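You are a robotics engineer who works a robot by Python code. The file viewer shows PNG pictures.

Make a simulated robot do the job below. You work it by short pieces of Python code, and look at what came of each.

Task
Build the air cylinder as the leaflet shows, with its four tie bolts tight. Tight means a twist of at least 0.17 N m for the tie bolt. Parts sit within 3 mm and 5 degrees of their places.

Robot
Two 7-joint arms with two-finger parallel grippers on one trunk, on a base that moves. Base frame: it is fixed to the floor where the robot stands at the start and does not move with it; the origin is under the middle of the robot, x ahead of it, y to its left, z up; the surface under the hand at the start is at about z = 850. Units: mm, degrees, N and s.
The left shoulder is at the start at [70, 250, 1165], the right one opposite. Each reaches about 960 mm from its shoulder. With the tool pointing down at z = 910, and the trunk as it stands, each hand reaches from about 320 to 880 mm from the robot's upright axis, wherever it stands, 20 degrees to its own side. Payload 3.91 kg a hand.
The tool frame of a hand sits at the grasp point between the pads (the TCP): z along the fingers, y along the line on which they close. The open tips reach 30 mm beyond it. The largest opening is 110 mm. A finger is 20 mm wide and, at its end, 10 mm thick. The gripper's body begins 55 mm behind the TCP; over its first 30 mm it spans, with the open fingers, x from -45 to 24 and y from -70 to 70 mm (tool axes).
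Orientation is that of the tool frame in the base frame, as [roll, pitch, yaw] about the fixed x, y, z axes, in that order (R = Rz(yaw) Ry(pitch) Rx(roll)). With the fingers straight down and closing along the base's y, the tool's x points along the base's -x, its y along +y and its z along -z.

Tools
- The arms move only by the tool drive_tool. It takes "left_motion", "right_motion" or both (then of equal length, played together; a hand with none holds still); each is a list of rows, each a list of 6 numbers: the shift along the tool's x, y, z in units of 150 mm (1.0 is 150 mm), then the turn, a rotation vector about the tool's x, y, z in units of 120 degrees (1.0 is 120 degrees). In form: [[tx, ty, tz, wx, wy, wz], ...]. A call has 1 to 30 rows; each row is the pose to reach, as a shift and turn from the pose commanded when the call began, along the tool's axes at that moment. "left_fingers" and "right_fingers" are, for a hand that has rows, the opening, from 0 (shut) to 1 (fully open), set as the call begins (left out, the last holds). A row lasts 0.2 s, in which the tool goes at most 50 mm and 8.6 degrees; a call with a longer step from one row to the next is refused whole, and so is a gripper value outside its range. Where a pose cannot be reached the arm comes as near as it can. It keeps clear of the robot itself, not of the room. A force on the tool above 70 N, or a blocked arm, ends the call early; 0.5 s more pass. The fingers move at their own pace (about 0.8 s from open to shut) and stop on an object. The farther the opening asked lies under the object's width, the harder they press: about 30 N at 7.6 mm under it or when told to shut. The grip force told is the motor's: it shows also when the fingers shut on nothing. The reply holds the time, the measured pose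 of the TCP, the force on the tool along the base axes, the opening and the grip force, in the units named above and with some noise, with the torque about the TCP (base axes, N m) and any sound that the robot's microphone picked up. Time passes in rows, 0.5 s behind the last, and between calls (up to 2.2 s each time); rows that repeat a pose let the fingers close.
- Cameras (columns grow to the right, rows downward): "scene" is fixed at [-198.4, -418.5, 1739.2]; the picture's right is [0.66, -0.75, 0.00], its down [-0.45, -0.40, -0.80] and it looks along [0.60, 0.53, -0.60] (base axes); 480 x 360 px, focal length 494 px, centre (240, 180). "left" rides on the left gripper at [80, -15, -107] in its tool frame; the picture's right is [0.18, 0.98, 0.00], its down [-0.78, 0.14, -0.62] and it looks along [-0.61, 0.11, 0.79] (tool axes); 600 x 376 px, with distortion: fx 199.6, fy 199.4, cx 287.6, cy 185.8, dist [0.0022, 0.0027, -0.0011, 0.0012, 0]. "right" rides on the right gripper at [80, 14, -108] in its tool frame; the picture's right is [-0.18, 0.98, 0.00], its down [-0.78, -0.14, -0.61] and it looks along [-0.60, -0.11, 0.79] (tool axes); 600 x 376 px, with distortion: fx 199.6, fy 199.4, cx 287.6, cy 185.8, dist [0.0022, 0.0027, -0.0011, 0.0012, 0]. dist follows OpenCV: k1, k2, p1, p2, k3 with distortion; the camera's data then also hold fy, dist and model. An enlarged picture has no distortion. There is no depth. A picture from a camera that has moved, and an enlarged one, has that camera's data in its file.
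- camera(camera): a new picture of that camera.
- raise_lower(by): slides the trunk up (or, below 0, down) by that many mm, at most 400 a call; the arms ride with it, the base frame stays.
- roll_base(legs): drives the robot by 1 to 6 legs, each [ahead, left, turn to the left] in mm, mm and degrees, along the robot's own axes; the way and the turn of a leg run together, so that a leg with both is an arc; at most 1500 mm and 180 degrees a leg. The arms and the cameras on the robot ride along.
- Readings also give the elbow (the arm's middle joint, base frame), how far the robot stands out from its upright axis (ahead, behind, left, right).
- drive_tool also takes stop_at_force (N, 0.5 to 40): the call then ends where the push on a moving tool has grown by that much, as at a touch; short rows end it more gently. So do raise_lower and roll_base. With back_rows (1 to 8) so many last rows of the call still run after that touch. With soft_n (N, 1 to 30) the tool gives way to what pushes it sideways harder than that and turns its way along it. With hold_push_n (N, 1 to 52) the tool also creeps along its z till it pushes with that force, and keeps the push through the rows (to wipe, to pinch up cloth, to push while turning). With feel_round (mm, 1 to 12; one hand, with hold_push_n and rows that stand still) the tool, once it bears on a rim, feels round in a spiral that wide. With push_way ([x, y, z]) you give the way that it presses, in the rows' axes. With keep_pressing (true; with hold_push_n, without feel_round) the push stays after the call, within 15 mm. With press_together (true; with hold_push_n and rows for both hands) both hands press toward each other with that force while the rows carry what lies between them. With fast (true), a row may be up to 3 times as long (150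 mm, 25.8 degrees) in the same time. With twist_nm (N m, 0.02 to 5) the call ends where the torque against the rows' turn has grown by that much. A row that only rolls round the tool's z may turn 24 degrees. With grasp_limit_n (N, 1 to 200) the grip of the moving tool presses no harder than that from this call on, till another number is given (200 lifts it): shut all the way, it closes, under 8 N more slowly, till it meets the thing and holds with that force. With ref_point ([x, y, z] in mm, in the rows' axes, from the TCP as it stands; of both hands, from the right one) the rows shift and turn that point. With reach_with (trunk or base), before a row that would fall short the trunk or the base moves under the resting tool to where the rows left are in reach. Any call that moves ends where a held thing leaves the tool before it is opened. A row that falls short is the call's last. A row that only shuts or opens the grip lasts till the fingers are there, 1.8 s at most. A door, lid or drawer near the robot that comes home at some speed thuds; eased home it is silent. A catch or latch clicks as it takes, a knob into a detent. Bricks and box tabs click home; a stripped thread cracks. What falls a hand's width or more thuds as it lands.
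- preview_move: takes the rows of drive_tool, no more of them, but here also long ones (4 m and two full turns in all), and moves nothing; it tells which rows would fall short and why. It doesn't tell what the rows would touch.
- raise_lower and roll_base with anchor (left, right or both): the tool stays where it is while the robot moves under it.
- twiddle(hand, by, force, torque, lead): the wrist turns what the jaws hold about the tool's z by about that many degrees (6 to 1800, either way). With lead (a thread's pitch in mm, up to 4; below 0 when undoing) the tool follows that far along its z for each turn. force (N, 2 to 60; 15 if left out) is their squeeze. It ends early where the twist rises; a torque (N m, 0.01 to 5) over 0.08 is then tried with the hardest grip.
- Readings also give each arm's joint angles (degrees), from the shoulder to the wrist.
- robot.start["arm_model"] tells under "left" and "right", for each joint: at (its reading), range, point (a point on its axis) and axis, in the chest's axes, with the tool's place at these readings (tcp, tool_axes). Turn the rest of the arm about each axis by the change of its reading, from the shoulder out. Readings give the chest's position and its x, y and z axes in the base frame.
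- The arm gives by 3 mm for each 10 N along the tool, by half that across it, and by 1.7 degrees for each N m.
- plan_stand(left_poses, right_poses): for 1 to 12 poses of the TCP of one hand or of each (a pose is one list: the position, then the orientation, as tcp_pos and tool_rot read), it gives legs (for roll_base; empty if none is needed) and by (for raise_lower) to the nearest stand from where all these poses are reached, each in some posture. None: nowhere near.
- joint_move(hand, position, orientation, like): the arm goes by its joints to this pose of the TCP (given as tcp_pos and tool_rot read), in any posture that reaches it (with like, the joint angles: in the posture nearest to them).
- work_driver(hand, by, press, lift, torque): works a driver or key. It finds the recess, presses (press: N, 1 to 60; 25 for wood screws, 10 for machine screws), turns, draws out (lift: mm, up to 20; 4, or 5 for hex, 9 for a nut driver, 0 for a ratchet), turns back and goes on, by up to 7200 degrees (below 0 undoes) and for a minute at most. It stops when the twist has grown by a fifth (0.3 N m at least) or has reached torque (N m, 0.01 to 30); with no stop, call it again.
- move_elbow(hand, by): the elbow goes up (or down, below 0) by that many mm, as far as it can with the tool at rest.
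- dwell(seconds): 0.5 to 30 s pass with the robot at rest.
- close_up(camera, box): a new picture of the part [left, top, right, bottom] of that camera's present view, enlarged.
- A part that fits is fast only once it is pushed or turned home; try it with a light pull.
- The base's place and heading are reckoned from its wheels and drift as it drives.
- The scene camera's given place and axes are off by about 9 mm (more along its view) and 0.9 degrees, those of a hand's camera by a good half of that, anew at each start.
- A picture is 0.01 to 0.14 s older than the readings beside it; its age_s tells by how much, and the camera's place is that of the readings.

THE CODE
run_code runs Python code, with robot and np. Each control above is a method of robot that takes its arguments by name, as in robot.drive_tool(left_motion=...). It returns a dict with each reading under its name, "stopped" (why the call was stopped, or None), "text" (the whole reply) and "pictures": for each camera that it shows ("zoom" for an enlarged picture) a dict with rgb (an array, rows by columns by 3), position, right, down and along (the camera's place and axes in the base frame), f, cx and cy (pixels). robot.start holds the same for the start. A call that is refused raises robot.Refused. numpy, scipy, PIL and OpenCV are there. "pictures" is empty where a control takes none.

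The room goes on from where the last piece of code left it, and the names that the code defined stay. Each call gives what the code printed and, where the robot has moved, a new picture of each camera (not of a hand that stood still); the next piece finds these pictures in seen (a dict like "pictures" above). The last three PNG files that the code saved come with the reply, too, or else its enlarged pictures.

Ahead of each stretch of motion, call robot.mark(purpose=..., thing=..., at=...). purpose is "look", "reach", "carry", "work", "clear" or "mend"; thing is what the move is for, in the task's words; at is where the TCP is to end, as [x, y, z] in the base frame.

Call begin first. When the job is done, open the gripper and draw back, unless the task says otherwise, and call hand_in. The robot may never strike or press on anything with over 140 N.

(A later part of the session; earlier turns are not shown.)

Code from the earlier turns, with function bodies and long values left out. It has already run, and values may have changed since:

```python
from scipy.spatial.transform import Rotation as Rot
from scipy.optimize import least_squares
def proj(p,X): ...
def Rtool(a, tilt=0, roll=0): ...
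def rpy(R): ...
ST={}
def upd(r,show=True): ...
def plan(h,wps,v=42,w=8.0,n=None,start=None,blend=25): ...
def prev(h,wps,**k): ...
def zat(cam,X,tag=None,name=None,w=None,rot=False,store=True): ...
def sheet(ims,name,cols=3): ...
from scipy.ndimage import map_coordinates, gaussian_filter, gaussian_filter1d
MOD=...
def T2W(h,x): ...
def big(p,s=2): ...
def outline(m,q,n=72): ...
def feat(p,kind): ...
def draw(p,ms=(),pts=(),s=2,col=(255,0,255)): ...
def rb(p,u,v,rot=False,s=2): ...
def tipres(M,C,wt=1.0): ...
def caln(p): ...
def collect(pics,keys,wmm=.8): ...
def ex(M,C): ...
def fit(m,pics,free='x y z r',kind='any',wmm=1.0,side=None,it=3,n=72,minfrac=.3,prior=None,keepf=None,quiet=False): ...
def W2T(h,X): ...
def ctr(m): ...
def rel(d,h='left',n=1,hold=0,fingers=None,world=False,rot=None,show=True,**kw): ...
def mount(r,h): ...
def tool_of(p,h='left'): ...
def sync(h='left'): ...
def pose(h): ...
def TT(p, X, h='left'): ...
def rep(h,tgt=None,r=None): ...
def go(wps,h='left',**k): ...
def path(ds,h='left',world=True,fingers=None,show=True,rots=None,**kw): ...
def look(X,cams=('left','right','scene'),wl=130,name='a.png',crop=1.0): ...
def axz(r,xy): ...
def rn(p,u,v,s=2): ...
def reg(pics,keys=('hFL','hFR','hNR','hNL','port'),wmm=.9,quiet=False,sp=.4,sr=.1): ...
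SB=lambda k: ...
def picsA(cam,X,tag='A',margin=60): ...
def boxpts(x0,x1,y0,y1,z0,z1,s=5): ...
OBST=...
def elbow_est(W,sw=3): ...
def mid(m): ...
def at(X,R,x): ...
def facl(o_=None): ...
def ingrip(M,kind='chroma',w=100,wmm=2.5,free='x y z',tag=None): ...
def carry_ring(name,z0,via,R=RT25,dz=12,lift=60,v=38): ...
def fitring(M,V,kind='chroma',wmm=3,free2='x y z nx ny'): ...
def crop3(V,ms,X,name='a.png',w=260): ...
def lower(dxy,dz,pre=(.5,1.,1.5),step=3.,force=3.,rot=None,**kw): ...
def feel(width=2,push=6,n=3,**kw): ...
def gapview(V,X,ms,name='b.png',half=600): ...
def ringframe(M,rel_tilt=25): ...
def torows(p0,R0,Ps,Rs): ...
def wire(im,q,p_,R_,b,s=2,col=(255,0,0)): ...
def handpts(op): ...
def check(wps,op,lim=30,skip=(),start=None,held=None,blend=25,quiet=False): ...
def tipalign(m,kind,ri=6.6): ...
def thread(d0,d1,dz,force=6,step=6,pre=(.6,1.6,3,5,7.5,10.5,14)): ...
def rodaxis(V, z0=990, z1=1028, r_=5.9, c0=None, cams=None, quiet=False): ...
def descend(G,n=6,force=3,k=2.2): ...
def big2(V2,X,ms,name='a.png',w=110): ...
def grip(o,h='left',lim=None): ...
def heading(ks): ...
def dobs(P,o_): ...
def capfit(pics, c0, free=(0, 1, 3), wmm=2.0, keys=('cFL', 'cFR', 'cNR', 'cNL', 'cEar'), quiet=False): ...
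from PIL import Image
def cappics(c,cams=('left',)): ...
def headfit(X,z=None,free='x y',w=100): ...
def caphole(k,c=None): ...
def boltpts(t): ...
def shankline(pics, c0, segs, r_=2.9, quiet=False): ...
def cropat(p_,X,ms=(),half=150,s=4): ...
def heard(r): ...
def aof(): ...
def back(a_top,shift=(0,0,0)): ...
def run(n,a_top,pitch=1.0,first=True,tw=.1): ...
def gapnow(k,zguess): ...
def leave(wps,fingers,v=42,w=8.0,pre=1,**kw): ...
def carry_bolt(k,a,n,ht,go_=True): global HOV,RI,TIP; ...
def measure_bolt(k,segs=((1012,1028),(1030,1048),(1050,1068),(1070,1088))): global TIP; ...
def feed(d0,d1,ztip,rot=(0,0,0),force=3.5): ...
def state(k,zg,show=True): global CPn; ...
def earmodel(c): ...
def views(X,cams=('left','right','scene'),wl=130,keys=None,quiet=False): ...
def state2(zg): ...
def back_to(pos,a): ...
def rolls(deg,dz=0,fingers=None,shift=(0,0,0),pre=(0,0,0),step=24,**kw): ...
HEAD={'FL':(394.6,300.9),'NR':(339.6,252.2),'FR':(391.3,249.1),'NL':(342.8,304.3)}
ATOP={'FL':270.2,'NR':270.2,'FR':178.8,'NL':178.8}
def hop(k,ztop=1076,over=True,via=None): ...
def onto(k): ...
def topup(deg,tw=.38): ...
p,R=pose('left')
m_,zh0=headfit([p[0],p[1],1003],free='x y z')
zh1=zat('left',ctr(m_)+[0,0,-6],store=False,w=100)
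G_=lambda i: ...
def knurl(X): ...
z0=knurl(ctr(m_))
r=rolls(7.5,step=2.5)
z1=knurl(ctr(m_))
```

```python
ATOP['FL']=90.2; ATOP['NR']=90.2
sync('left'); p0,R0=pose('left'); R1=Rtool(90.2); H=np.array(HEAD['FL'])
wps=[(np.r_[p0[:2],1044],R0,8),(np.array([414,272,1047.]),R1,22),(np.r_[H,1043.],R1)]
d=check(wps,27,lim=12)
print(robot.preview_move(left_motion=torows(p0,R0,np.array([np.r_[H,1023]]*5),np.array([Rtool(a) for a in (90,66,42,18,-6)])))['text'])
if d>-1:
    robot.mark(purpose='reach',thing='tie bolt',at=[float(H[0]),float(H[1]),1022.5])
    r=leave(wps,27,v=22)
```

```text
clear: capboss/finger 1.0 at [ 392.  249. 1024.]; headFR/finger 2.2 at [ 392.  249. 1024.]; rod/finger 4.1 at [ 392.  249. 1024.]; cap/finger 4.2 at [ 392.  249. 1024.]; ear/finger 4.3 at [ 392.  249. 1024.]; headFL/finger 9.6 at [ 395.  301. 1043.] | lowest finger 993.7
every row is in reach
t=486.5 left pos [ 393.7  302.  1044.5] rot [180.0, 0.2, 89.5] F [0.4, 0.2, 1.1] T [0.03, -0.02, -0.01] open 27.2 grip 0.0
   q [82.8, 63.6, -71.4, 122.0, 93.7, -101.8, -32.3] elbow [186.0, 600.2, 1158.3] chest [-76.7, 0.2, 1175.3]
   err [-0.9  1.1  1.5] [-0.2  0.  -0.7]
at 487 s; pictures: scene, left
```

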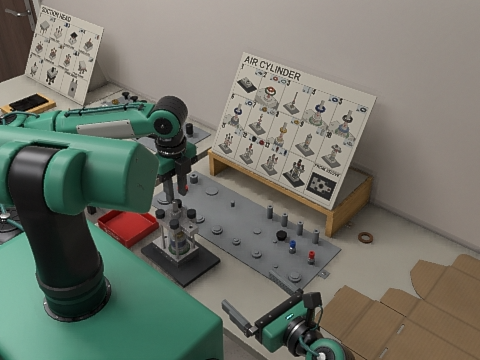

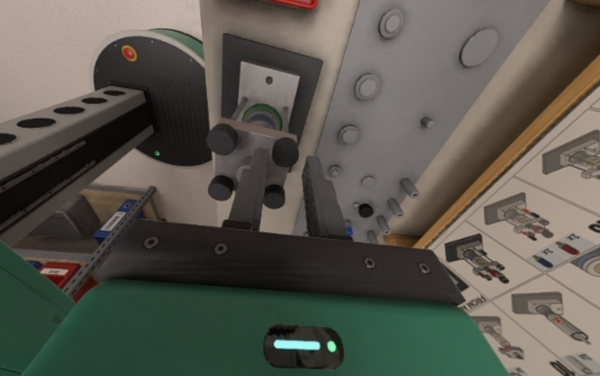

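```python
def onto(k):
    sync('left'); p,R=pose('left'); print(p,rpy(R))
    m_,zh=headfit([*HEAD[k],1003.3],free='x y z'); Image.fromarray(draw(zh,[m_],s=1)).save('a.png')
    if np.linalg.norm(ctr(m_)-[*HEAD[k],1003.3])>3.5: print('odd fit'); return None
    d=ctr(m_)+[0,0,19.5]-p; rv=np.degrees(Rot.from_matrix(Rtool(ATOP[k])@R.T).as_rotvec())
    return path([[d[0],d[1],d[2]*f] for f in (.2,.5,.8,1)],rots=[rv]*4,stop_at_force=3,fingers=30.5)
def tstroke(deg,tw=.38):
    n=int(np.ceil((deg-10)/18)); A=[0]+list(np.linspace(0,deg-10,n+1)[1:])+[deg-5,deg-2.5,deg]
    r=path([[0,0,a/360] for a in A],world=False,rots=[[0,0,a] for a in A],fingers=0,show=False,twist_nm=tw)
    print(f"t{ST['time']} {deg:+.0f} pos {ST['left_tcp_pos']} yaw {ST['left_tool_rot'][2]} F {ST['left_wrist_force']} T {ST['left_torque']} op {ST['left_opening']} g {ST['left_grasp_force']} elb {ST['left_elbow'][2]}",r['stopped'] or '',heard(r) or '')
    return r
r=onto('FL')
if r and not r['stopped']:
    robot.mark(purpose='work',thing='tie bolt',at=[394.6,300.9,1022.3])
    r=tstroke(96)
```

```text
[ 393.63  301.4  1044.66] [179.92   0.24  89.42]
{'x': 393.21, 'y': 300.84, 'z': 1003.51, 'r': 10.9, 'h': 12.8, 'nx': 0, 'ny': 0} ['l:71:0.03']
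t=487.8 left pos [ 395.1  300.9 1023.2] rot [179.9, -0.4, 90.2] F [0.6, 0.1, -1.1] T [0.01, 0.02, 0.0] open 30.5 grip 0.2
   q [82.9, 63.8, -74.8, 122.3, 91.7, -99.4, -31.4] elbow [184.1, 602.0, 1154.7] chest [-78.4, 0.0, 1172.6]
   err [1.89 0.06 0.19] [ 0.4 -0.1 -0. ]
t490.1 +96 pos [393.9, 301.4, 1024.0] yaw -5.4 F [1.9, -2.8, -0.2] T [-0.01, -0.09, 0.05] op 20.4 g 29.3 elb 1154.0
at 490 s; pictures: scene, left, a.png
```

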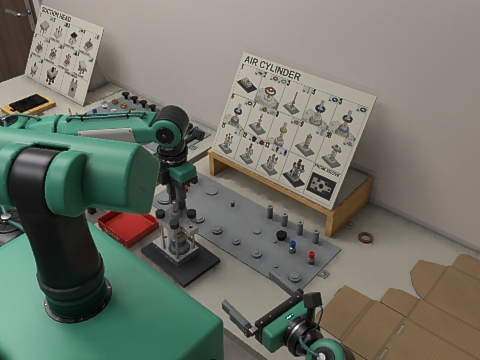

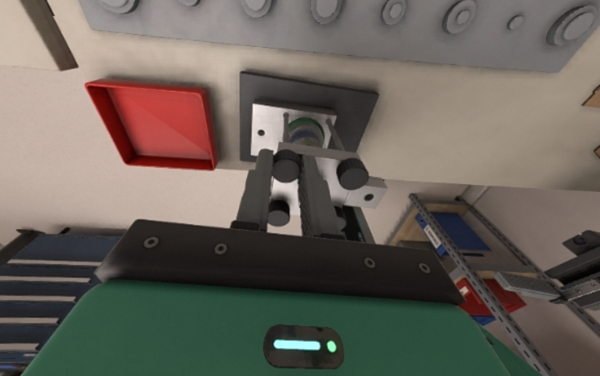

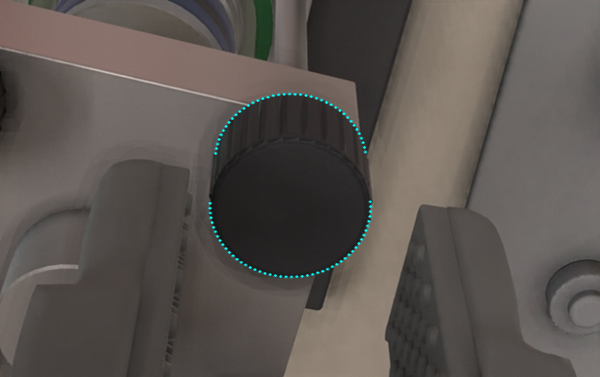

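```python
back(90.2)
r=tstroke(96)
```

```text
t491.8 -96 pos [393.7, 301.9, 1023.8] yaw 90.4 F [-0.8, 0.5, -0.7] T [-0.01, 0.0, 0.01] op 28.2 g 0.0 elb 1150.4  
t494.9 +96 pos [394.1, 301.4, 1023.8] yaw -5.3 F [1.9, -2.5, -0.4] T [0.02, -0.07, 0.16] op 20.3 g 29.6 elb 1150.4
at 495 s; pictures: scene
```

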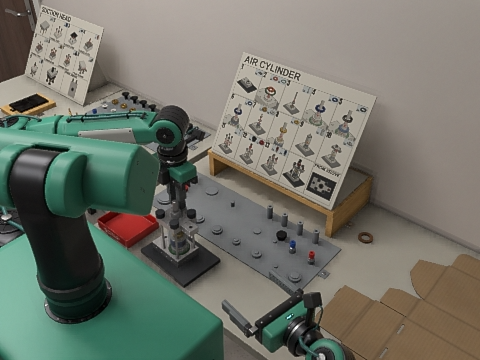

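```python
rolls(-60,fingers=28)
r=tstroke(60)
```

```text
t496.4 -60 pos [393.4, 301.2, 1023.7] yaw 54.3 F [-0.4, -0.4, -0.2] T [-0.02, 0.02, 0.0] op 28.4 g 0.0 elb 1152.3  
t499.5 +60 pos [393.5, 301.5, 1023.7] yaw -4.8 F [2.0, -1.4, -0.1] T [0.0, -0.09, 0.28] op 20.4 g 29.5 elb 1153.3
at 499 s; pictures: scene
```

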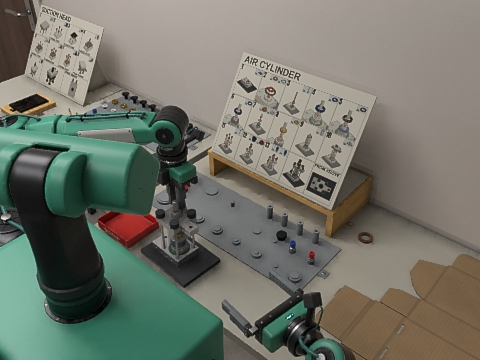

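```python
r=hop('NR')
```

```text
clear: capboss/finger 1.5 at [ 393.  301. 1024.]; headFL/finger 3.2 at [ 393.  301. 1024.]; cap/finger 4.2 at [ 393.  301. 1024.]; rod/finger 6.9 at [ 393.  301. 1024.]; headNR/finger 9.9 at [ 340.  252. 1043.] | lowest finger 993.7
rows 17
t=503.7 left pos [ 340.   254.1 1042.2] rot [-179.5, -0.2, 89.2] F [0.0, 0.2, 0.5] T [-0.02, -0.02, 0.0] open 29.5 grip 0.0
   q [87.2, 61.0, -75.6, 131.5, 97.1, -100.1, -19.8] elbow [200.5, 588.3, 1171.3] chest [-79.4, 0.8, 1173.0]
   err [ 0.4  1.9 -0.8] [ 0.2  0.5 -1. ]
at 504 s; pictures: scene, left
```

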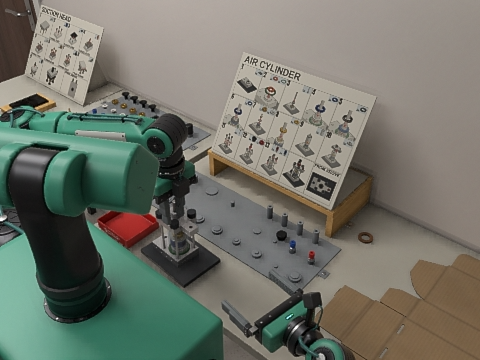

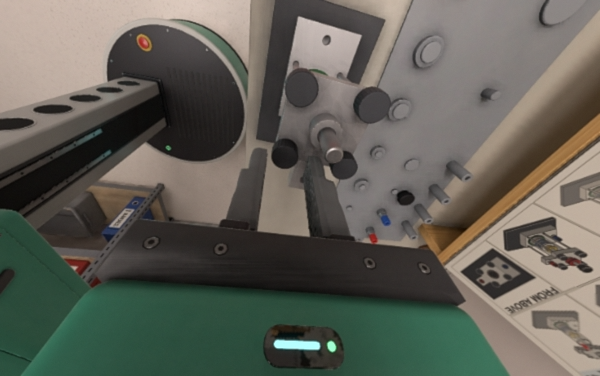

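```python
p0,R0=pose('left')
pv=robot.preview_move(left_motion=torows(p0,R0,np.array([np.r_[HEAD['NR'],1023]]*5),np.array([Rtool(a) for a in (90,66,42,18,-6)])))['text']; print(pv)
if 'every row' in pv and not r['stopped']:
    r=onto('NR')
    if r and not r['stopped']:
        robot.mark(purpose='work',thing='tie bolt',at=[339.6,252.2,1022.3])
        r=tstroke(96)
```

```text
every row is in reach
[ 340.3   253.2  1042.25] [-179.54   -0.1    89.19]
{'x': 338.99, 'y': 252.49, 'z': 1002.79, 'r': 10.9, 'h': 12.8, 'nx': 0, 'ny': 0} ['l:70:0.04']
t=505.0 left pos [ 339.9  252.6 1023.4] rot [179.9, -0.2, 90.2] F [0.7, 0.8, -0.3] T [-0.01, 0.0, 0.01] open 30.3 grip 0.1
   q [85.0, 61.5, -76.7, 132.5, 93.9, -98.2, -18.7] elbow [197.7, 592.7, 1159.9] chest [-79.3, 0.8, 1173.0]
   err [0.91 0.11 1.11] [ 0.2 -0.1 -0. ]
t507.7 +96 pos [339.7, 252.4, 1023.5] yaw -5.5 F [1.4, -2.0, -0.5] T [-0.02, -0.04, 0.11] op 20.6 g 30.5 elb 1157.8
at 508 s; pictures: scene, left, a.png
```

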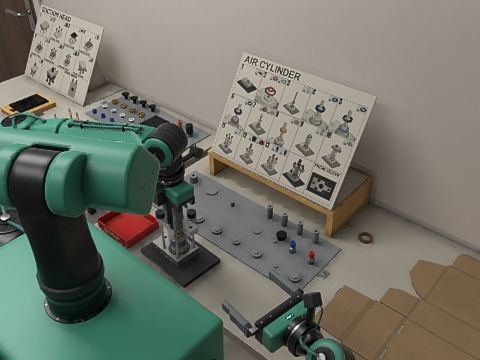

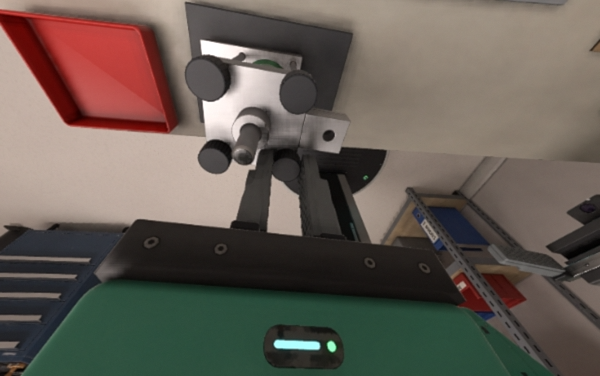

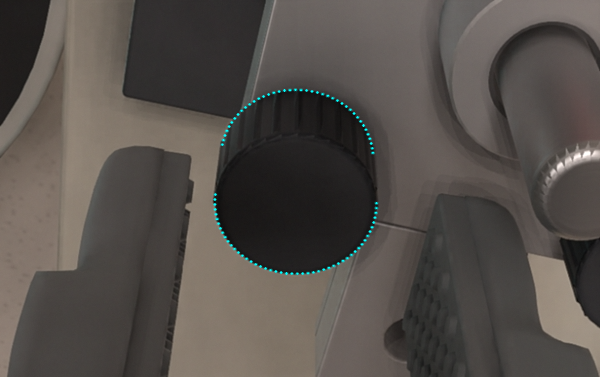

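```python
rolls(-82,fingers=28)
r=tstroke(82)
```

```text
t509.4 -82 pos [338.4, 253.3, 1023.9] yaw 76.7 F [0.9, -0.9, 0.3] T [0.02, 0.0, -0.01] op 28.7 g 0.0 elb 1165.2  
t513.3 +82 pos [338.5, 252.1, 1023.8] yaw -5.3 F [1.7, 0.2, 0.1] T [-0.05, -0.06, 0.19] op 21.0 g 30.5 elb 1157.6
at 513 s; pictures: scene
```

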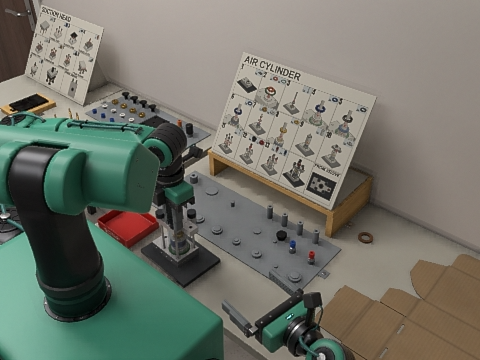

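```python
rolls(-35,fingers=28)
r=tstroke(35)
```

```text
t514.6 -35 pos [337.9, 253.5, 1023.4] yaw 29.3 F [0.0, 0.3, 0.3] T [0.03, 0.0, -0.02] op 27.6 g 0.0 elb 1161.1  
t517.3 +35 pos [338.2, 252.2, 1023.9] yaw -5.2 F [0.9, -4.1, 0.4] T [-0.12, -0.02, 0.35] op 20.6 g 29.9 elb 1153.6
at 517 s; pictures: scene
```

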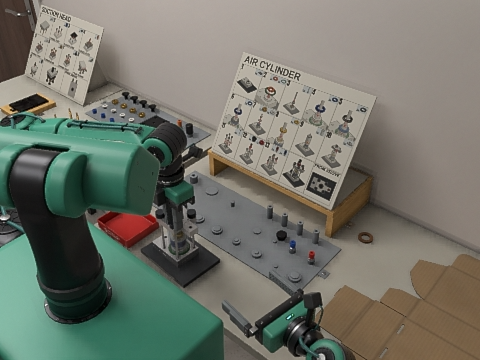

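```python
ATOP['NL']=-8
sync('left'); p0,R0=pose('left'); R1=Rtool(-8); H=np.array(HEAD['NL'])
wps=[(np.r_[p0[:2],1048],R0,10),(np.r_[H+[0,-8],1048.],R1,6),(np.r_[H,1043.],R1)]
d=check(wps,28,lim=12)
print(robot.preview_move(left_motion=torows(p0,R0,np.array([np.r_[H,1023]]*3),np.array([Rtool(a) for a in (-8,-30,-50)])))['text'])
if d>0:
    robot.mark(purpose='reach',thing='tie bolt',at=[float(H[0]),float(H[1]),1022.5])
    r=leave(wps,28,v=22)
```

```text
clear: headNR/finger 2.2 at [ 339.  252. 1026.]; capboss/finger 4.2 at [ 339.  252. 1026.]; cap/finger 5.9 at [ 339.  252. 1026.]; ear/finger 6.2 at [ 339.  252. 1026.]; rod/finger 9.0 at [ 339.  252. 1026.]; headNL/finger 9.8 at [ 343.  304. 1043.] | lowest finger 995.4
every row is in reach
t=519.2 left pos [ 342.2  305.8 1043.1] rot [180.0, 0.1, -8.5] F [0.1, -0.2, -0.4] T [0.01, 0.01, -0.03] open 28.5 grip 0.0
   q [85.5, 69.1, -73.8, 130.5, 96.6, -100.2, -126.7] elbow [150.7, 617.3, 1168.1] chest [-79.0, 1.0, 1173.2]
   err [-0.6  1.5  0.1] [ 0.01  0.1  -0.5 ]
at 519 s; pictures: scene, left
```

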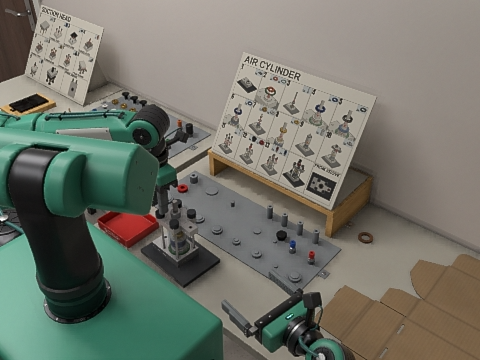

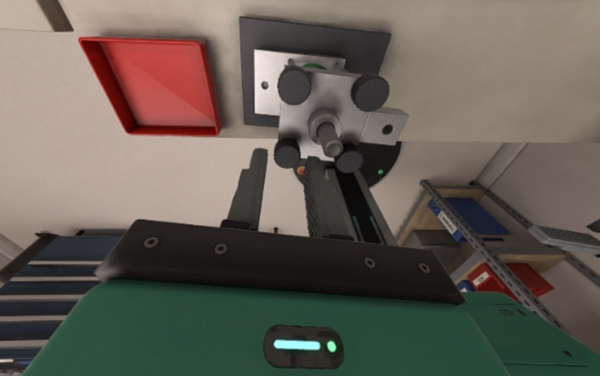

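```python
r=onto('NL')
if r and not r['stopped']:
    robot.mark(purpose='work',thing='tie bolt',at=[342.8,304.3,1022.3])
    r=tstroke(12)
```

```text
[ 342.45  304.27 1043.1 ] [179.92   0.2   -8.54]
{'x': 342.27, 'y': 303.44, 'z': 1003.93, 'r': 10.9, 'h': 12.8, 'nx': 0, 'ny': 0} ['l:59:0.04']
t=520.6 left pos [ 343.1  305.3 1022.7] rot [-179.6, -0.2, -8.0] F [-0.6, -0.6, -0.6] T [0.01, 0.01, 0.01] open 30.2 grip 0.0
   q [83.4, 69.4, -74.9, 131.2, 93.6, -98.4, -126.3] elbow [147.3, 615.7, 1160.3] chest [-79.0, 1.0, 1173.2]
   err [ 0.83  1.86 -0.73] [ 0.37 -0.25  0.  ]
t522.5 +12 pos [342.0, 303.8, 1022.1] yaw -19.5 F [-1.7, -3.7, -0.4] T [-0.03, -0.02, 0.12] op 20.5 g 30.2 elb 1157.6
at 523 s; pictures: scene, left, a.png
```

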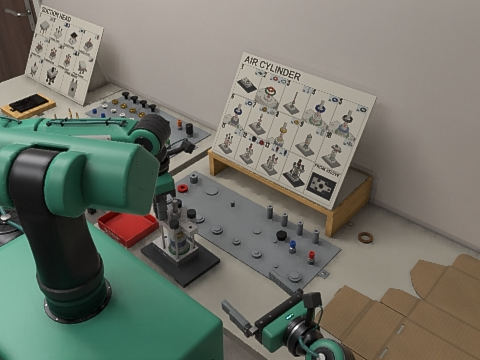

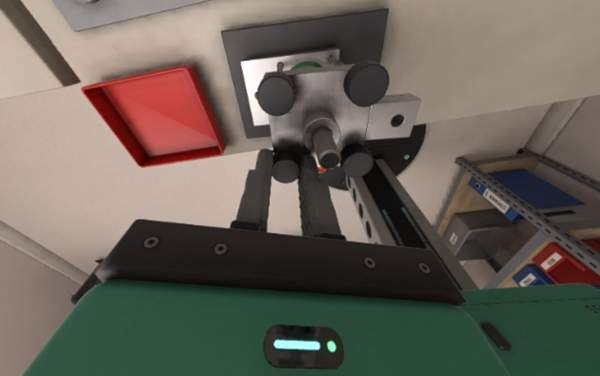

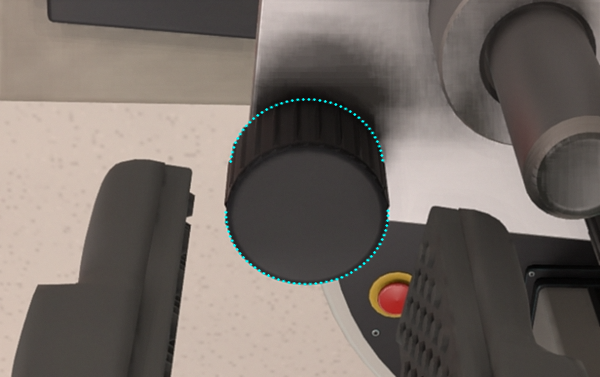

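```python
z0=knurl([342.3,303.6,1003])
r=path([[0,0,0]]*3,world=False,rots=[[0,0,a] for a in (2,4,6)],show=False); print(ST['time'],ST['left_tool_rot'],ST['left_torque'],ST['left_wrist_force'],heard(r))
z1=knurl([342.3,303.6,1003])
sheet([G_(z0['rgb']),G_(z1['rgb'])],'a.png',cols=2)
```

```text
{'x': 341.98, 'y': 303.95, 'z': 1000.45, 'r': 10.9, 'h': 12.8, 'nx': 0, 'ny': 0} ['l:61:0.04']
ridges 24 phase in tool 4.1 a -19.57 world 14.53
523.4 [-179.9, 0.1, -25.4] [-0.04, 0.01, 0.24] [-0.1, -2.1, 0.5] []
{'x': 342.78, 'y': 303.43, 'z': 1003.28, 'r': 10.9, 'h': 12.8, 'nx': 0, 'ny': 0} ['l:64:0.05']
ridges 24 phase in tool -7.12 a -25.41 world 12.47
at 523 s; pictures: scene, left, a.png
```

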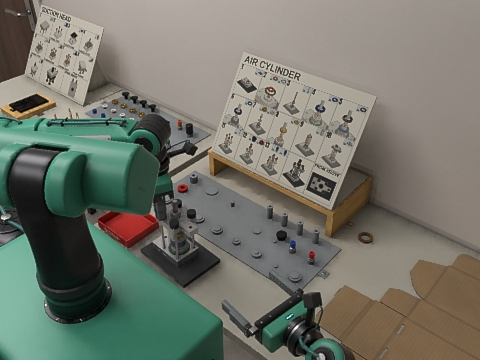

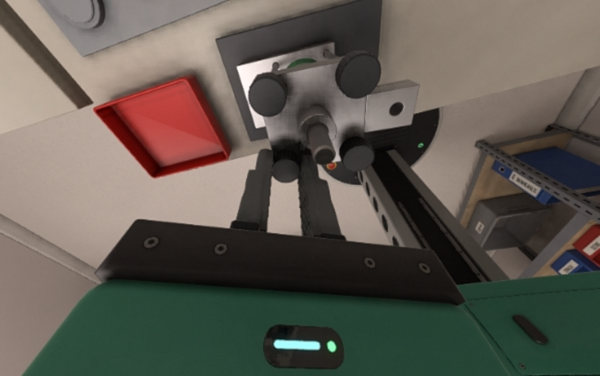

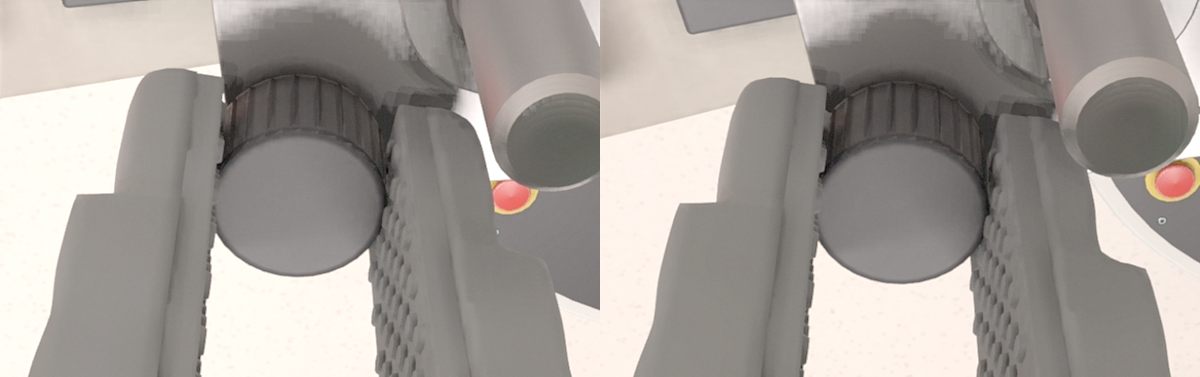

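```python
a=robot.close_up(camera='scene',box=[270,152,322,191])['pictures']['zoom']['rgb']
b=robot.close_up(camera='scene',box=[228,132,298,184])['pictures']['zoom']['rgb']
c=robot.close_up(camera='right',box=[500,10,580,60])['pictures']['zoom']['rgb']
for n,i in zip('abc',(a,b,c)): Image.fromarray(np.clip(i*1.35,0,255).astype(np.uint8)).resize((i.shape[1]*2,i.shape[0]*2),Image.BICUBIC).save(n+'.png')
print(MOD['red'])
```

```text
{'x': np.float64(558.7560081390287), 'y': np.float64(467.86605786118383), 'z': np.float64(865.5756076117528), 'r': np.float64(15.38176659434099), 'h': np.float64(9.810665786887528)}
at 523 s; pictures: a.png, b.png, c.png
```

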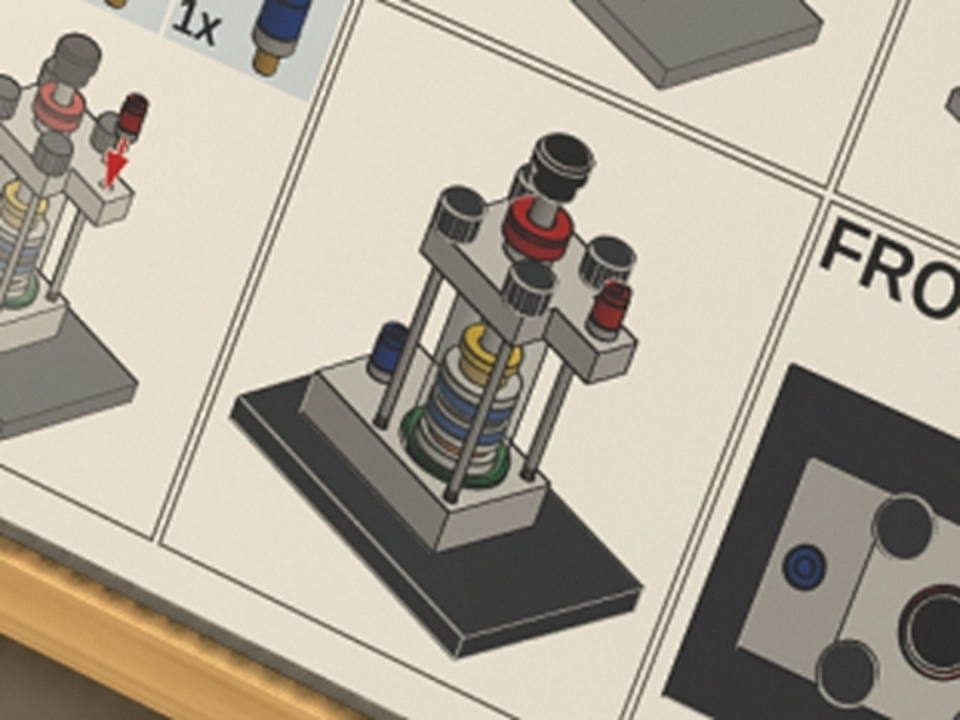

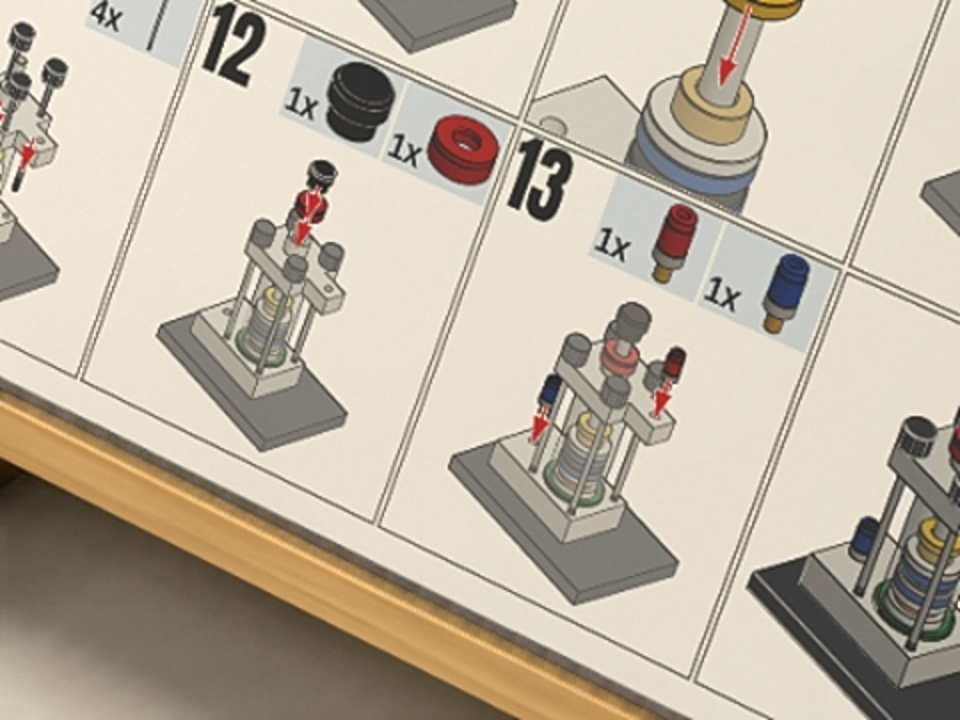

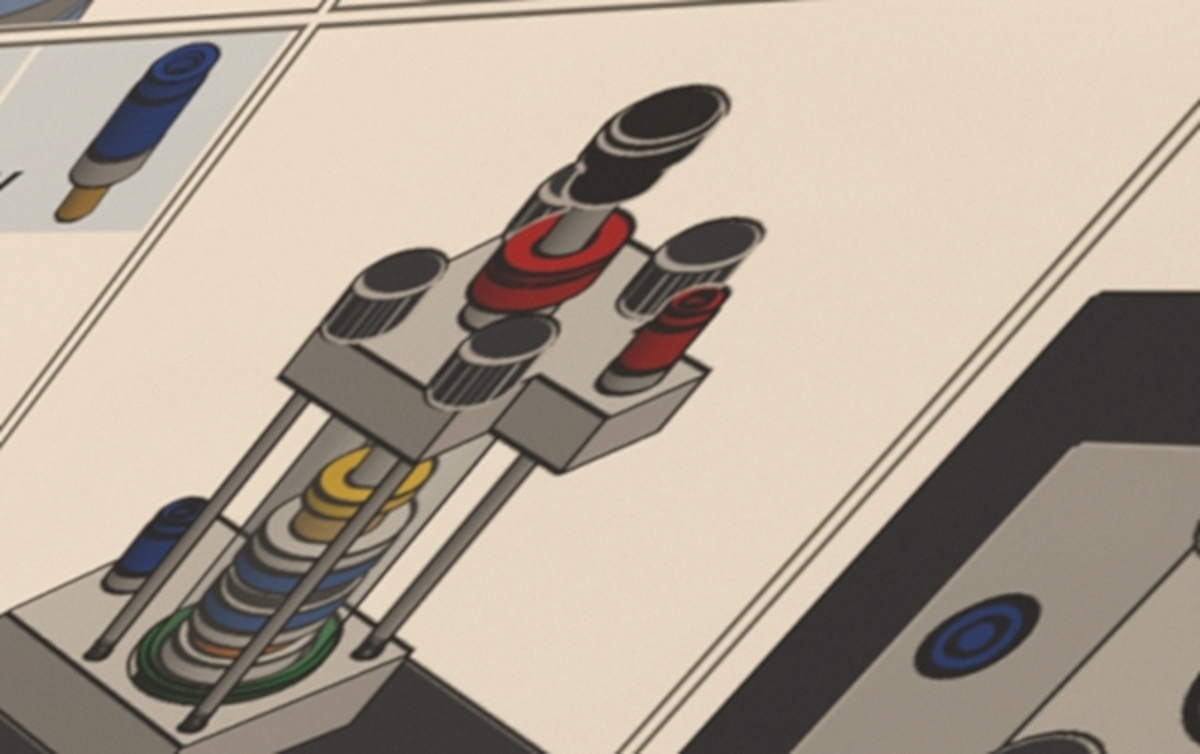

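```python
def dlt_heights(uv,targets):
    X=np.array([(-25.95,25.95,886),(-25.95,-25.95,886),(25.95,-25.95,886),(-25.95,25.95,1003.5),(-25.95,-25.95,1003.5),(25.95,-25.95,1003.5),(0,53.7,886),(0,-53.7,989.5)],float)
    Xn=np.c_[(X-[0,0,950])/50,np.ones(8)]; uv=np.array(uv,float)/500
    A=[]
    for x,(u,v) in zip(Xn,uv): A+= [np.r_[x,0*x,-u*x],np.r_[0*x,x,-v*x]]
    P=np.linalg.svd(np.array(A))[2][-1].reshape(3,4)
    pr=lambda Q:(lambda h:h[:2]/h[2])(P@np.r_[(np.array(Q)-[0,0,950])/50,1])*500
    print('res',np.round([np.linalg.norm(pr(x)-u*500) for x,u in zip(X,uv)],1))
    for n,(xy,t) in targets.items():
        s=least_squares(lambda z:pr([*xy,z[0]])-t,[1000.]); print(n,s.x.round(1),s.fun.round(1))
dlt_heights([(98,653),(193,724),(369,650),(400,271),(512,337),(718,241),(128,580),(633,380)],{'collar top':((0,0),(569,240)),'knob top':((0,0),(670,113)),'red top':((0,-53.7),(702,299)),'blue top':((0,53.7),(184,511))})
dlt_heights([(382,424),(451,497),(528,476),(461,202),(533,278),(610,253),(384,369),(606,327)],{'collar top':((0,0),(541,217)),'knob top':((0,0),(564,153)),'red top':((0,-53.7),(618,290)),'blue top':((0,53.7),(395,332))})
```

```text
res [0.5 0.4 0.4 0.4 0.9 0.2 0.4 0.7]
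collar top [1008.2] [-1.2 -1. ]
knob top [1041.2] [0.7 0.6]
red top [1011.2] [0.3 0.2]
blue top [908.4] [-0.9 -0.7]
res [2.5 1.8 1.4 1.4 3.2 1.6 1.9 4. ]
collar top [1009.3] [-1.8 -0.6]
knob top [1042.9] [-1.3 -0.5]
red top [1010.1] [0.5 0.2]
blue top [906.9] [2.  0.7]
at 523 s; pictures: none, as the robot has not moved
```

```python
RC=Rtool(86.3)
RED=np.array([558.8,467.9,865.6])
sync('left'); p0,R0=pose('left')
wps=[(np.r_[p0[:2],1078],R0,14),(np.array([450,400,1060.]),Rtool(35),60),(np.r_[RED[:2]+[-5,-3],950.],RC,20),(np.r_[RED[:2],908.],RC)]
d=check(wps,42,lim=25); rr_=prev('left',wps); print(len(plan('left',wps)[0]))
if d>0 and 'every row' in rr_['text']:
    robot.mark(purpose='reach',thing='red collar',at=[558.8,467.9,887.5])
    r=leave(wps,42)
```

```text
clear: cap/finger 6.0 at [ 344.  303. 1026.]; headNR/finger 7.6 at [ 344.  303. 1026.]; rodholder/finger 7.8 at [559. 468. 908.]; headNL/finger 9.3 at [ 344.  303. 1026.]; capboss/finger 11.7 at [ 344.  303. 1026.]; rod/finger 12.1 at [ 361.  319. 1075.]; red/finger 13.1 at [559. 468. 908.]; tube/finger 22.3 at [ 344.  303. 1026.] | lowest finger 878.0
left 19 rows: every row is in reach
19
t=528.0 left pos [559.9 469.7 907.9] rot [179.9, -0.3, 85.5] F [0.8, 0.5, 0.5] T [-0.02, 0.03, 0.02] open 42.5 grip 0.2
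   q [76.3, 59.3, -80.3, 80.8, 83.1, -86.7, -73.3] elbow [204.5, 580.4, 1121.6] chest [-77.5, -0.3, 1172.7]
   err [ 1.1  1.8 -0.1] [ 0.29 -0.12 -0.8 ]
at 528 s; pictures: scene, left
```

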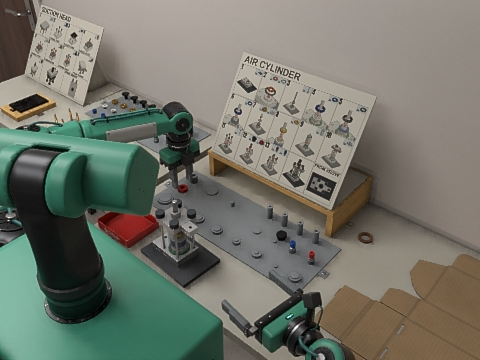

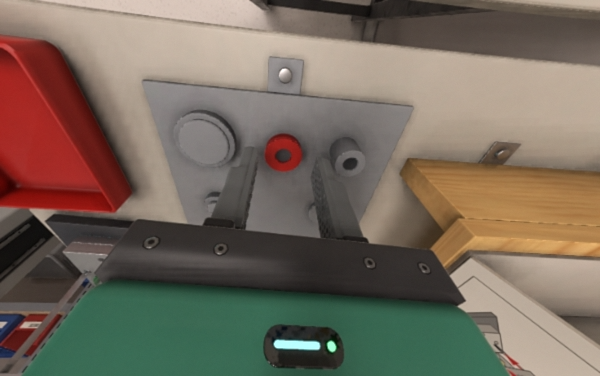

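```python
sync('left'); print(pose('left')[0],rpy(pose('left')[1]))
zl=zat('left',RED+[0,0,-5],store=False,w=110)
M0=dict(x=558.8,y=467.9,z=865.6,r=15.38,h=9.8,nx=0,ny=0)
m1,E=fit(M0,[zl],'x y',kind='chroma',wmm=3); m2,E=fit(m1,[zl],'x y z',kind='chroma',wmm=1); m3,E=fit(m1,[zl],'x y r h',kind='chroma',wmm=1)
Image.fromarray(draw(zl,[m2],s=2)).save('a.png')
zr=zat('right',RED,store=False); Image.fromarray(big(zr,2)).save('b.png')
```

```text
[561.39 467.63 908.99] [179.87  -0.17  85.53]
{'x': 559.24, 'y': 466.26, 'z': 865.6, 'r': 15.38, 'h': 9.8, 'nx': 0, 'ny': 0} ['l:72:0.13']
{'x': 559.22, 'y': 466.85, 'z': 866.84, 'r': 15.38, 'h': 9.8, 'nx': 0, 'ny': 0} ['l:71:0.01']
{'x': 559.27, 'y': 466.11, 'z': 865.6, 'r': 15.49, 'h': 10.04, 'nx': 0, 'ny': 0} ['l:71:0.01']
at 528 s; pictures: a.png, b.png
```

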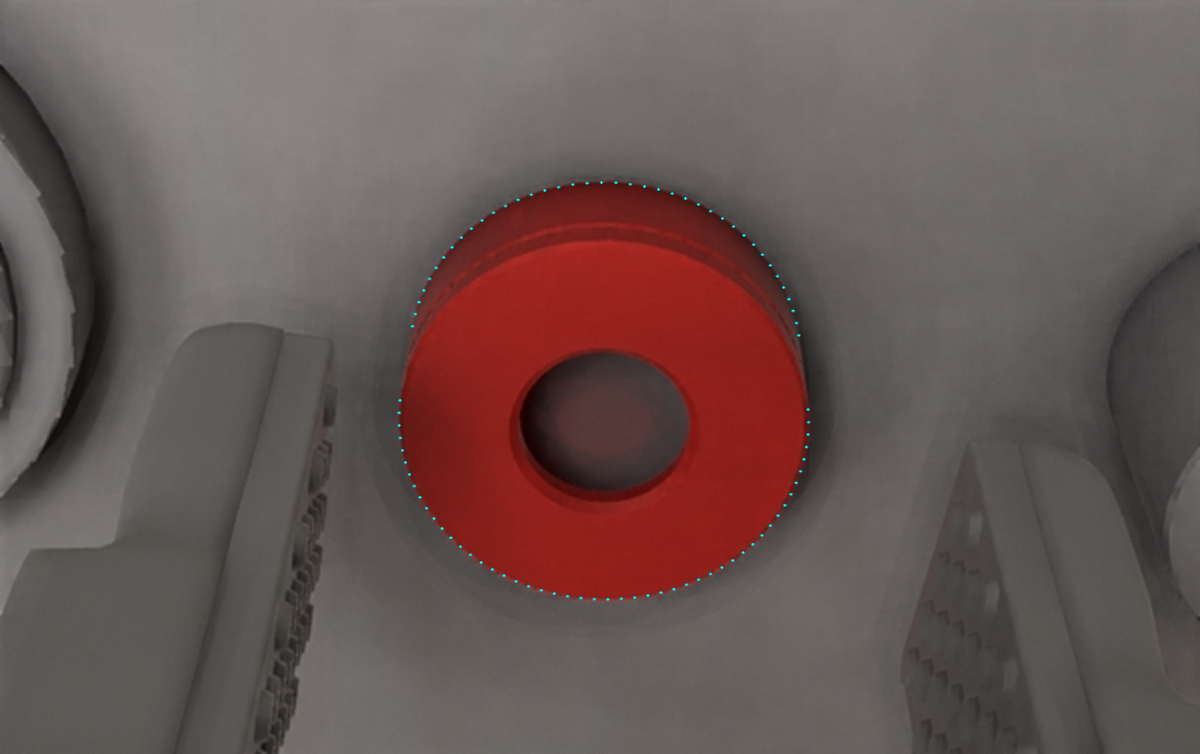

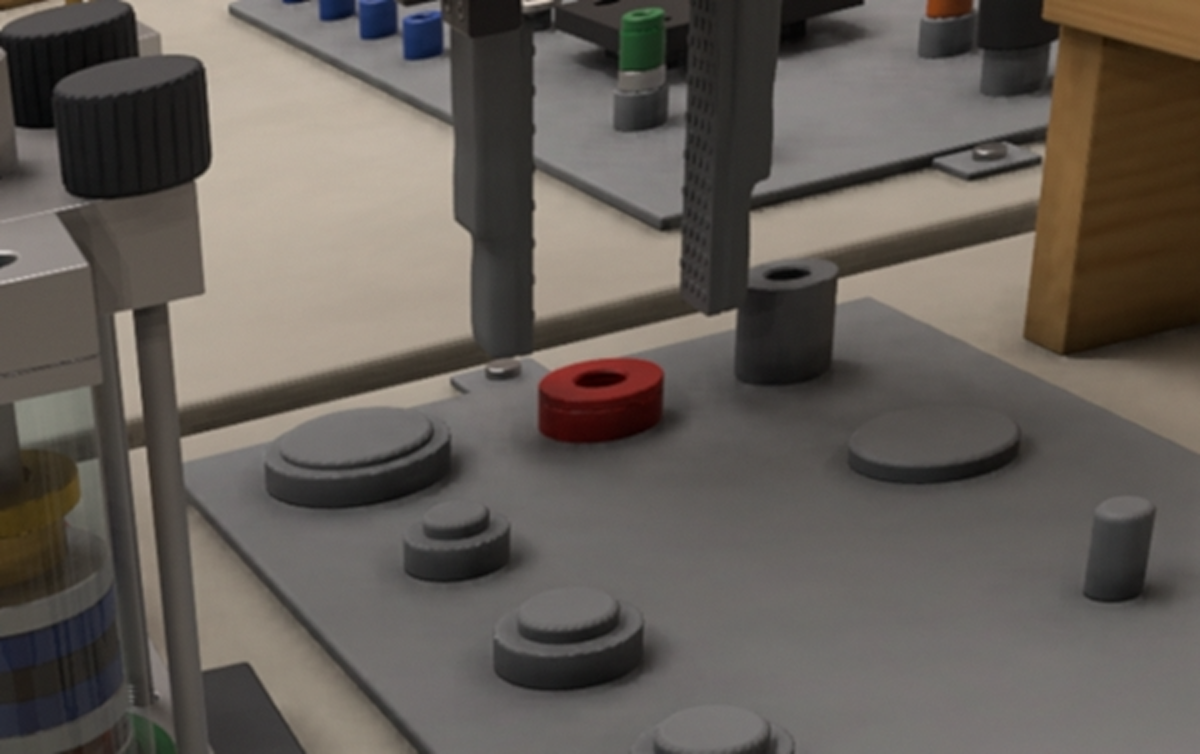

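```python
G=(np.array([559.25,466.2,887.9]),RC)
r=descend(G,n=5,force=3,k=4)
```

```text
t=529.5 left pos [557.8 466.4 888.8] rot [-179.9, -0.2, 86.4] F [-0.1, 0.7, -0.9] T [-0.01, -0.02, 0.01] open 42.5 grip 0.0
   q [74.4, 59.1, -80.5, 81.0, 82.4, -84.8, -72.0] elbow [202.5, 579.6, 1117.6] chest [-77.5, -0.3, 1172.7]
   err [-1.45  0.2   0.9 ] [0.21 0.09 0.1 ]
at 530 s; pictures: scene, left
```

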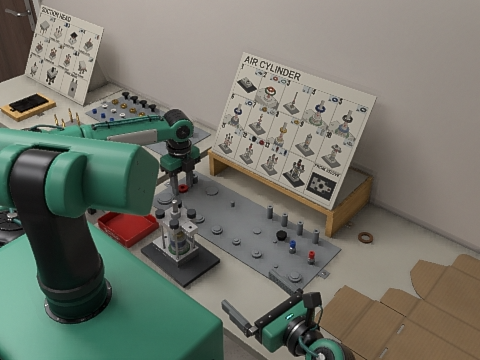

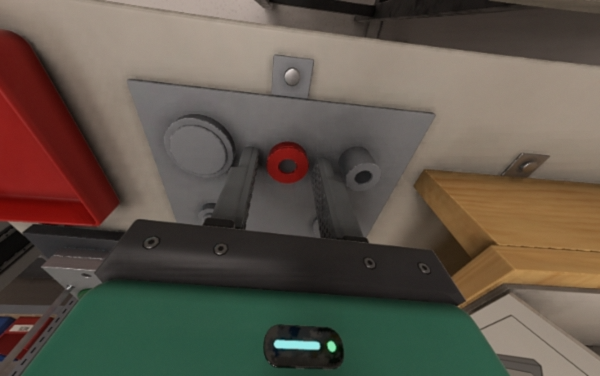

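```python
MR=dict(x=559.25,y=466.2,z=865.7,r=15.49,h=10.04,nx=0,ny=0)
m_,z=ingrip(MR,w=120); print('top in tool',TT(z,ctr(m_)))
Image.fromarray(draw(z,[m_],s=1)).save('a.png')
V=views([367.4,276.6,1010],cams=('right','scene'))
RODC=rodaxis(V,z0=1012,z1=1030)
ab=rodaxis(V,z0=995,z1=1003,r_=12.15,c0=[367.4,276.7])
ms=[dict(x=RODC[0],y=RODC[1],z=1034.3,r=5.9,nx=0,ny=0),dict(x=RODC[0],y=RODC[1],z=1005.3,r=12.15,nx=0,ny=0),MOD['ear']]
Image.fromarray(draw(V['right'],ms,s=2)).save('b.png'); Image.fromarray(draw(V['scene'],ms,s=2)).save('c.png')
```

```text
{'x': 559.11, 'y': 466.94, 'z': 864.39, 'r': 15.49, 'h': 10.04, 'nx': 0, 'ny': 0} ['l:70:0.01']
pose [558.19 465.45 887.36] [179.94  -0.11  86.34] mid in tool [ 1.49  0.8  27.99]
top in tool [ 1.5   0.8  22.97]
reg ('right', 'g114') ['ear'] [ 0.5   0.01 -0.01  0.01  0.19  0.08]
reg: no holes ('scene', 'g115')
axis [368.86 278.73] [('right', np.float64(0.0), np.float64(5.9)), ('scene', np.float64(-0.05), np.float64(6.15))]
axis [368.9  279.31] [('right', np.float64(0.0), np.float64(12.1)), ('scene', np.float64(0.05), np.float64(11.95))]
at 530 s; pictures: a.png, b.png, c.png
```

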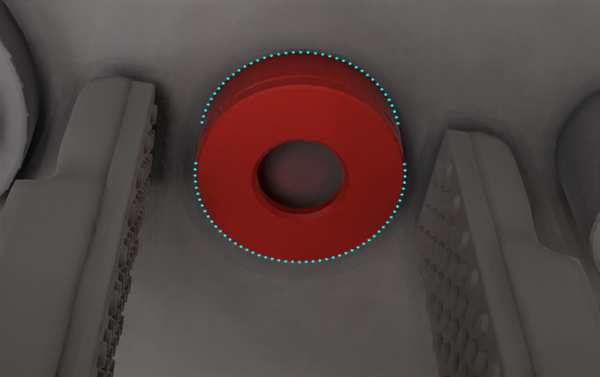

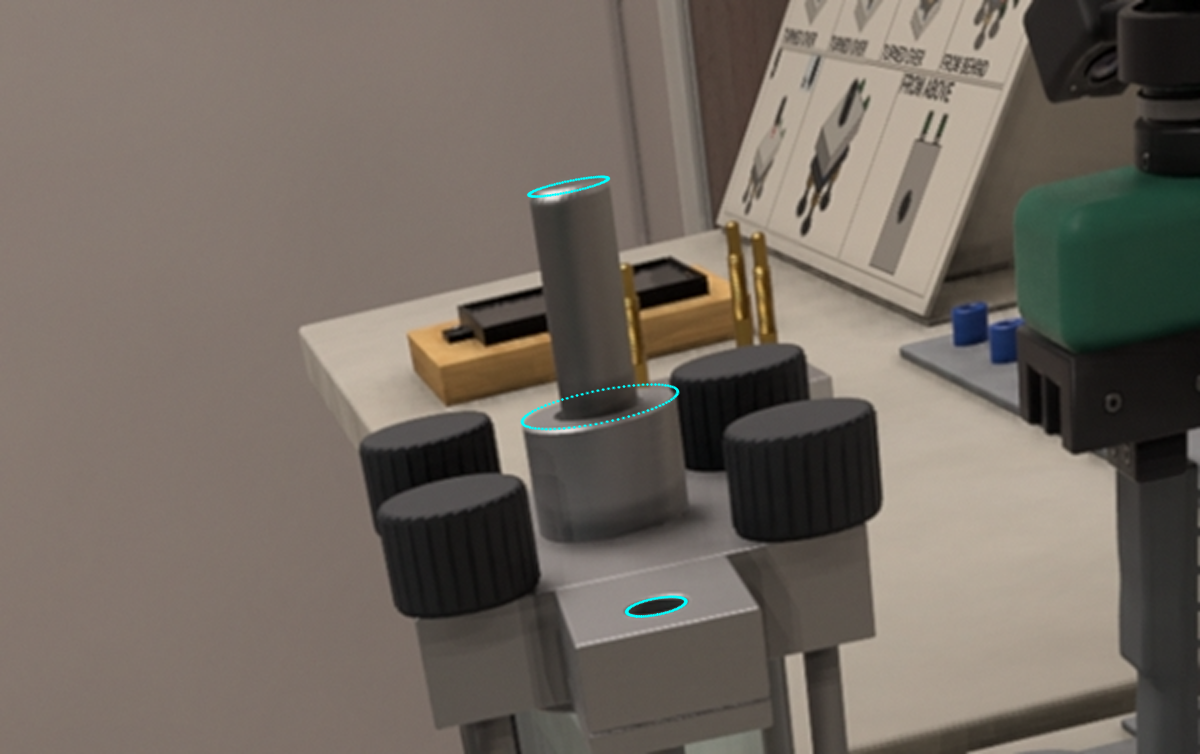

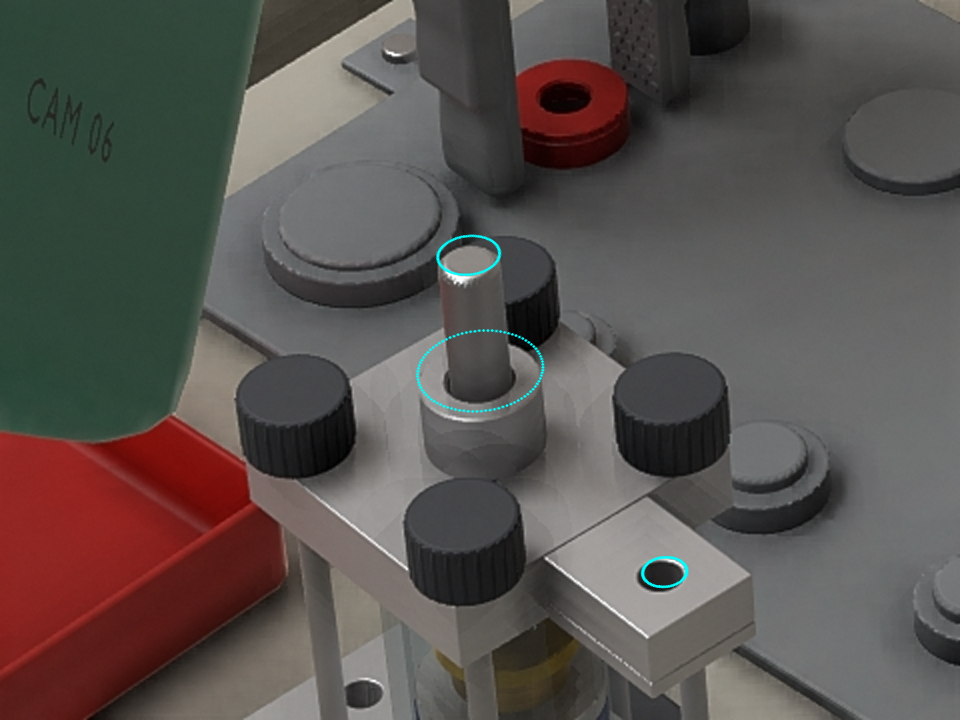

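```python
r=path([[1.4,.8,.6]]*2,world=False,fingers=0,grasp_limit_n=24,show=False)
r=grip(0)
m_,z=ingrip(m_,w=120); RT=TT(z,ctr(m_)); print('top in tool',RT)
OBST.pop('red'); RODC=np.array([367.3,276.7])
HOV=at([*RODC,1034.3+5+10],RC,RT)
p0,R0=pose('left')
th=np.linspace(0,2*np.pi,16); held=np.array([[RT[0]+15.5*np.cos(t)*f,15.5*np.sin(t)*f,RT[2]+10] for t in th for f in (0,.5,1)])
wps=[(p0+[0,0,50],R0,30),(np.array([440,350,1085.]),RC,50),(HOV[0]+[6,6,10],RC,6),HOV]
d=check(wps,31,held=held,lim=15)
if d>2 and 29<ST['left_opening']<32:
    robot.mark(purpose='carry',thing='red collar',at=[float(x) for x in at([*RODC,1008.5],RC,RT)[0]])
    r=go(wps,v=38)
```

```text
grip 530.7 30.2 23.8 [-0.7, 0.6, 0.9] None []
{'x': 558.4, 'y': 468.81, 'z': 864.25, 'r': 15.49, 'h': 10.04, 'nx': 0, 'ny': 0} ['l:71:0.03']
pose [558.4  468.37 886.59] [179.97   0.13  86.2 ] mid in tool [ 0.49 -0.05 27.36]
top in tool [ 0.48 -0.05 22.34]
  clear: rod/held 5.3 at [ 367.  276. 1072.]; rodholder/finger 11.5 at [558. 468. 889.]; rod/finger 12.0 at [ 367.  276. 1072.] | lowest finger 858.6
t=533.5 left pos [ 367.7  274.2 1071. ] rot [179.8, -0.3, 86.9] F [-0.3, 0.3, -0.4] T [-0.02, 0.0, 0.0] open 30.2 grip 23.4
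   q [88.5, 61.5, -72.7, 126.1, 98.6, -103.3, -27.7] elbow [195.4, 591.4, 1176.6] chest [-78.0, 0.3, 1174.6]
   err [ 0.38 -2.02 -0.64] [ 0.29 -0.22  0.6 ]
at 534 s; pictures: scene, left, 1890_zoom.png
```

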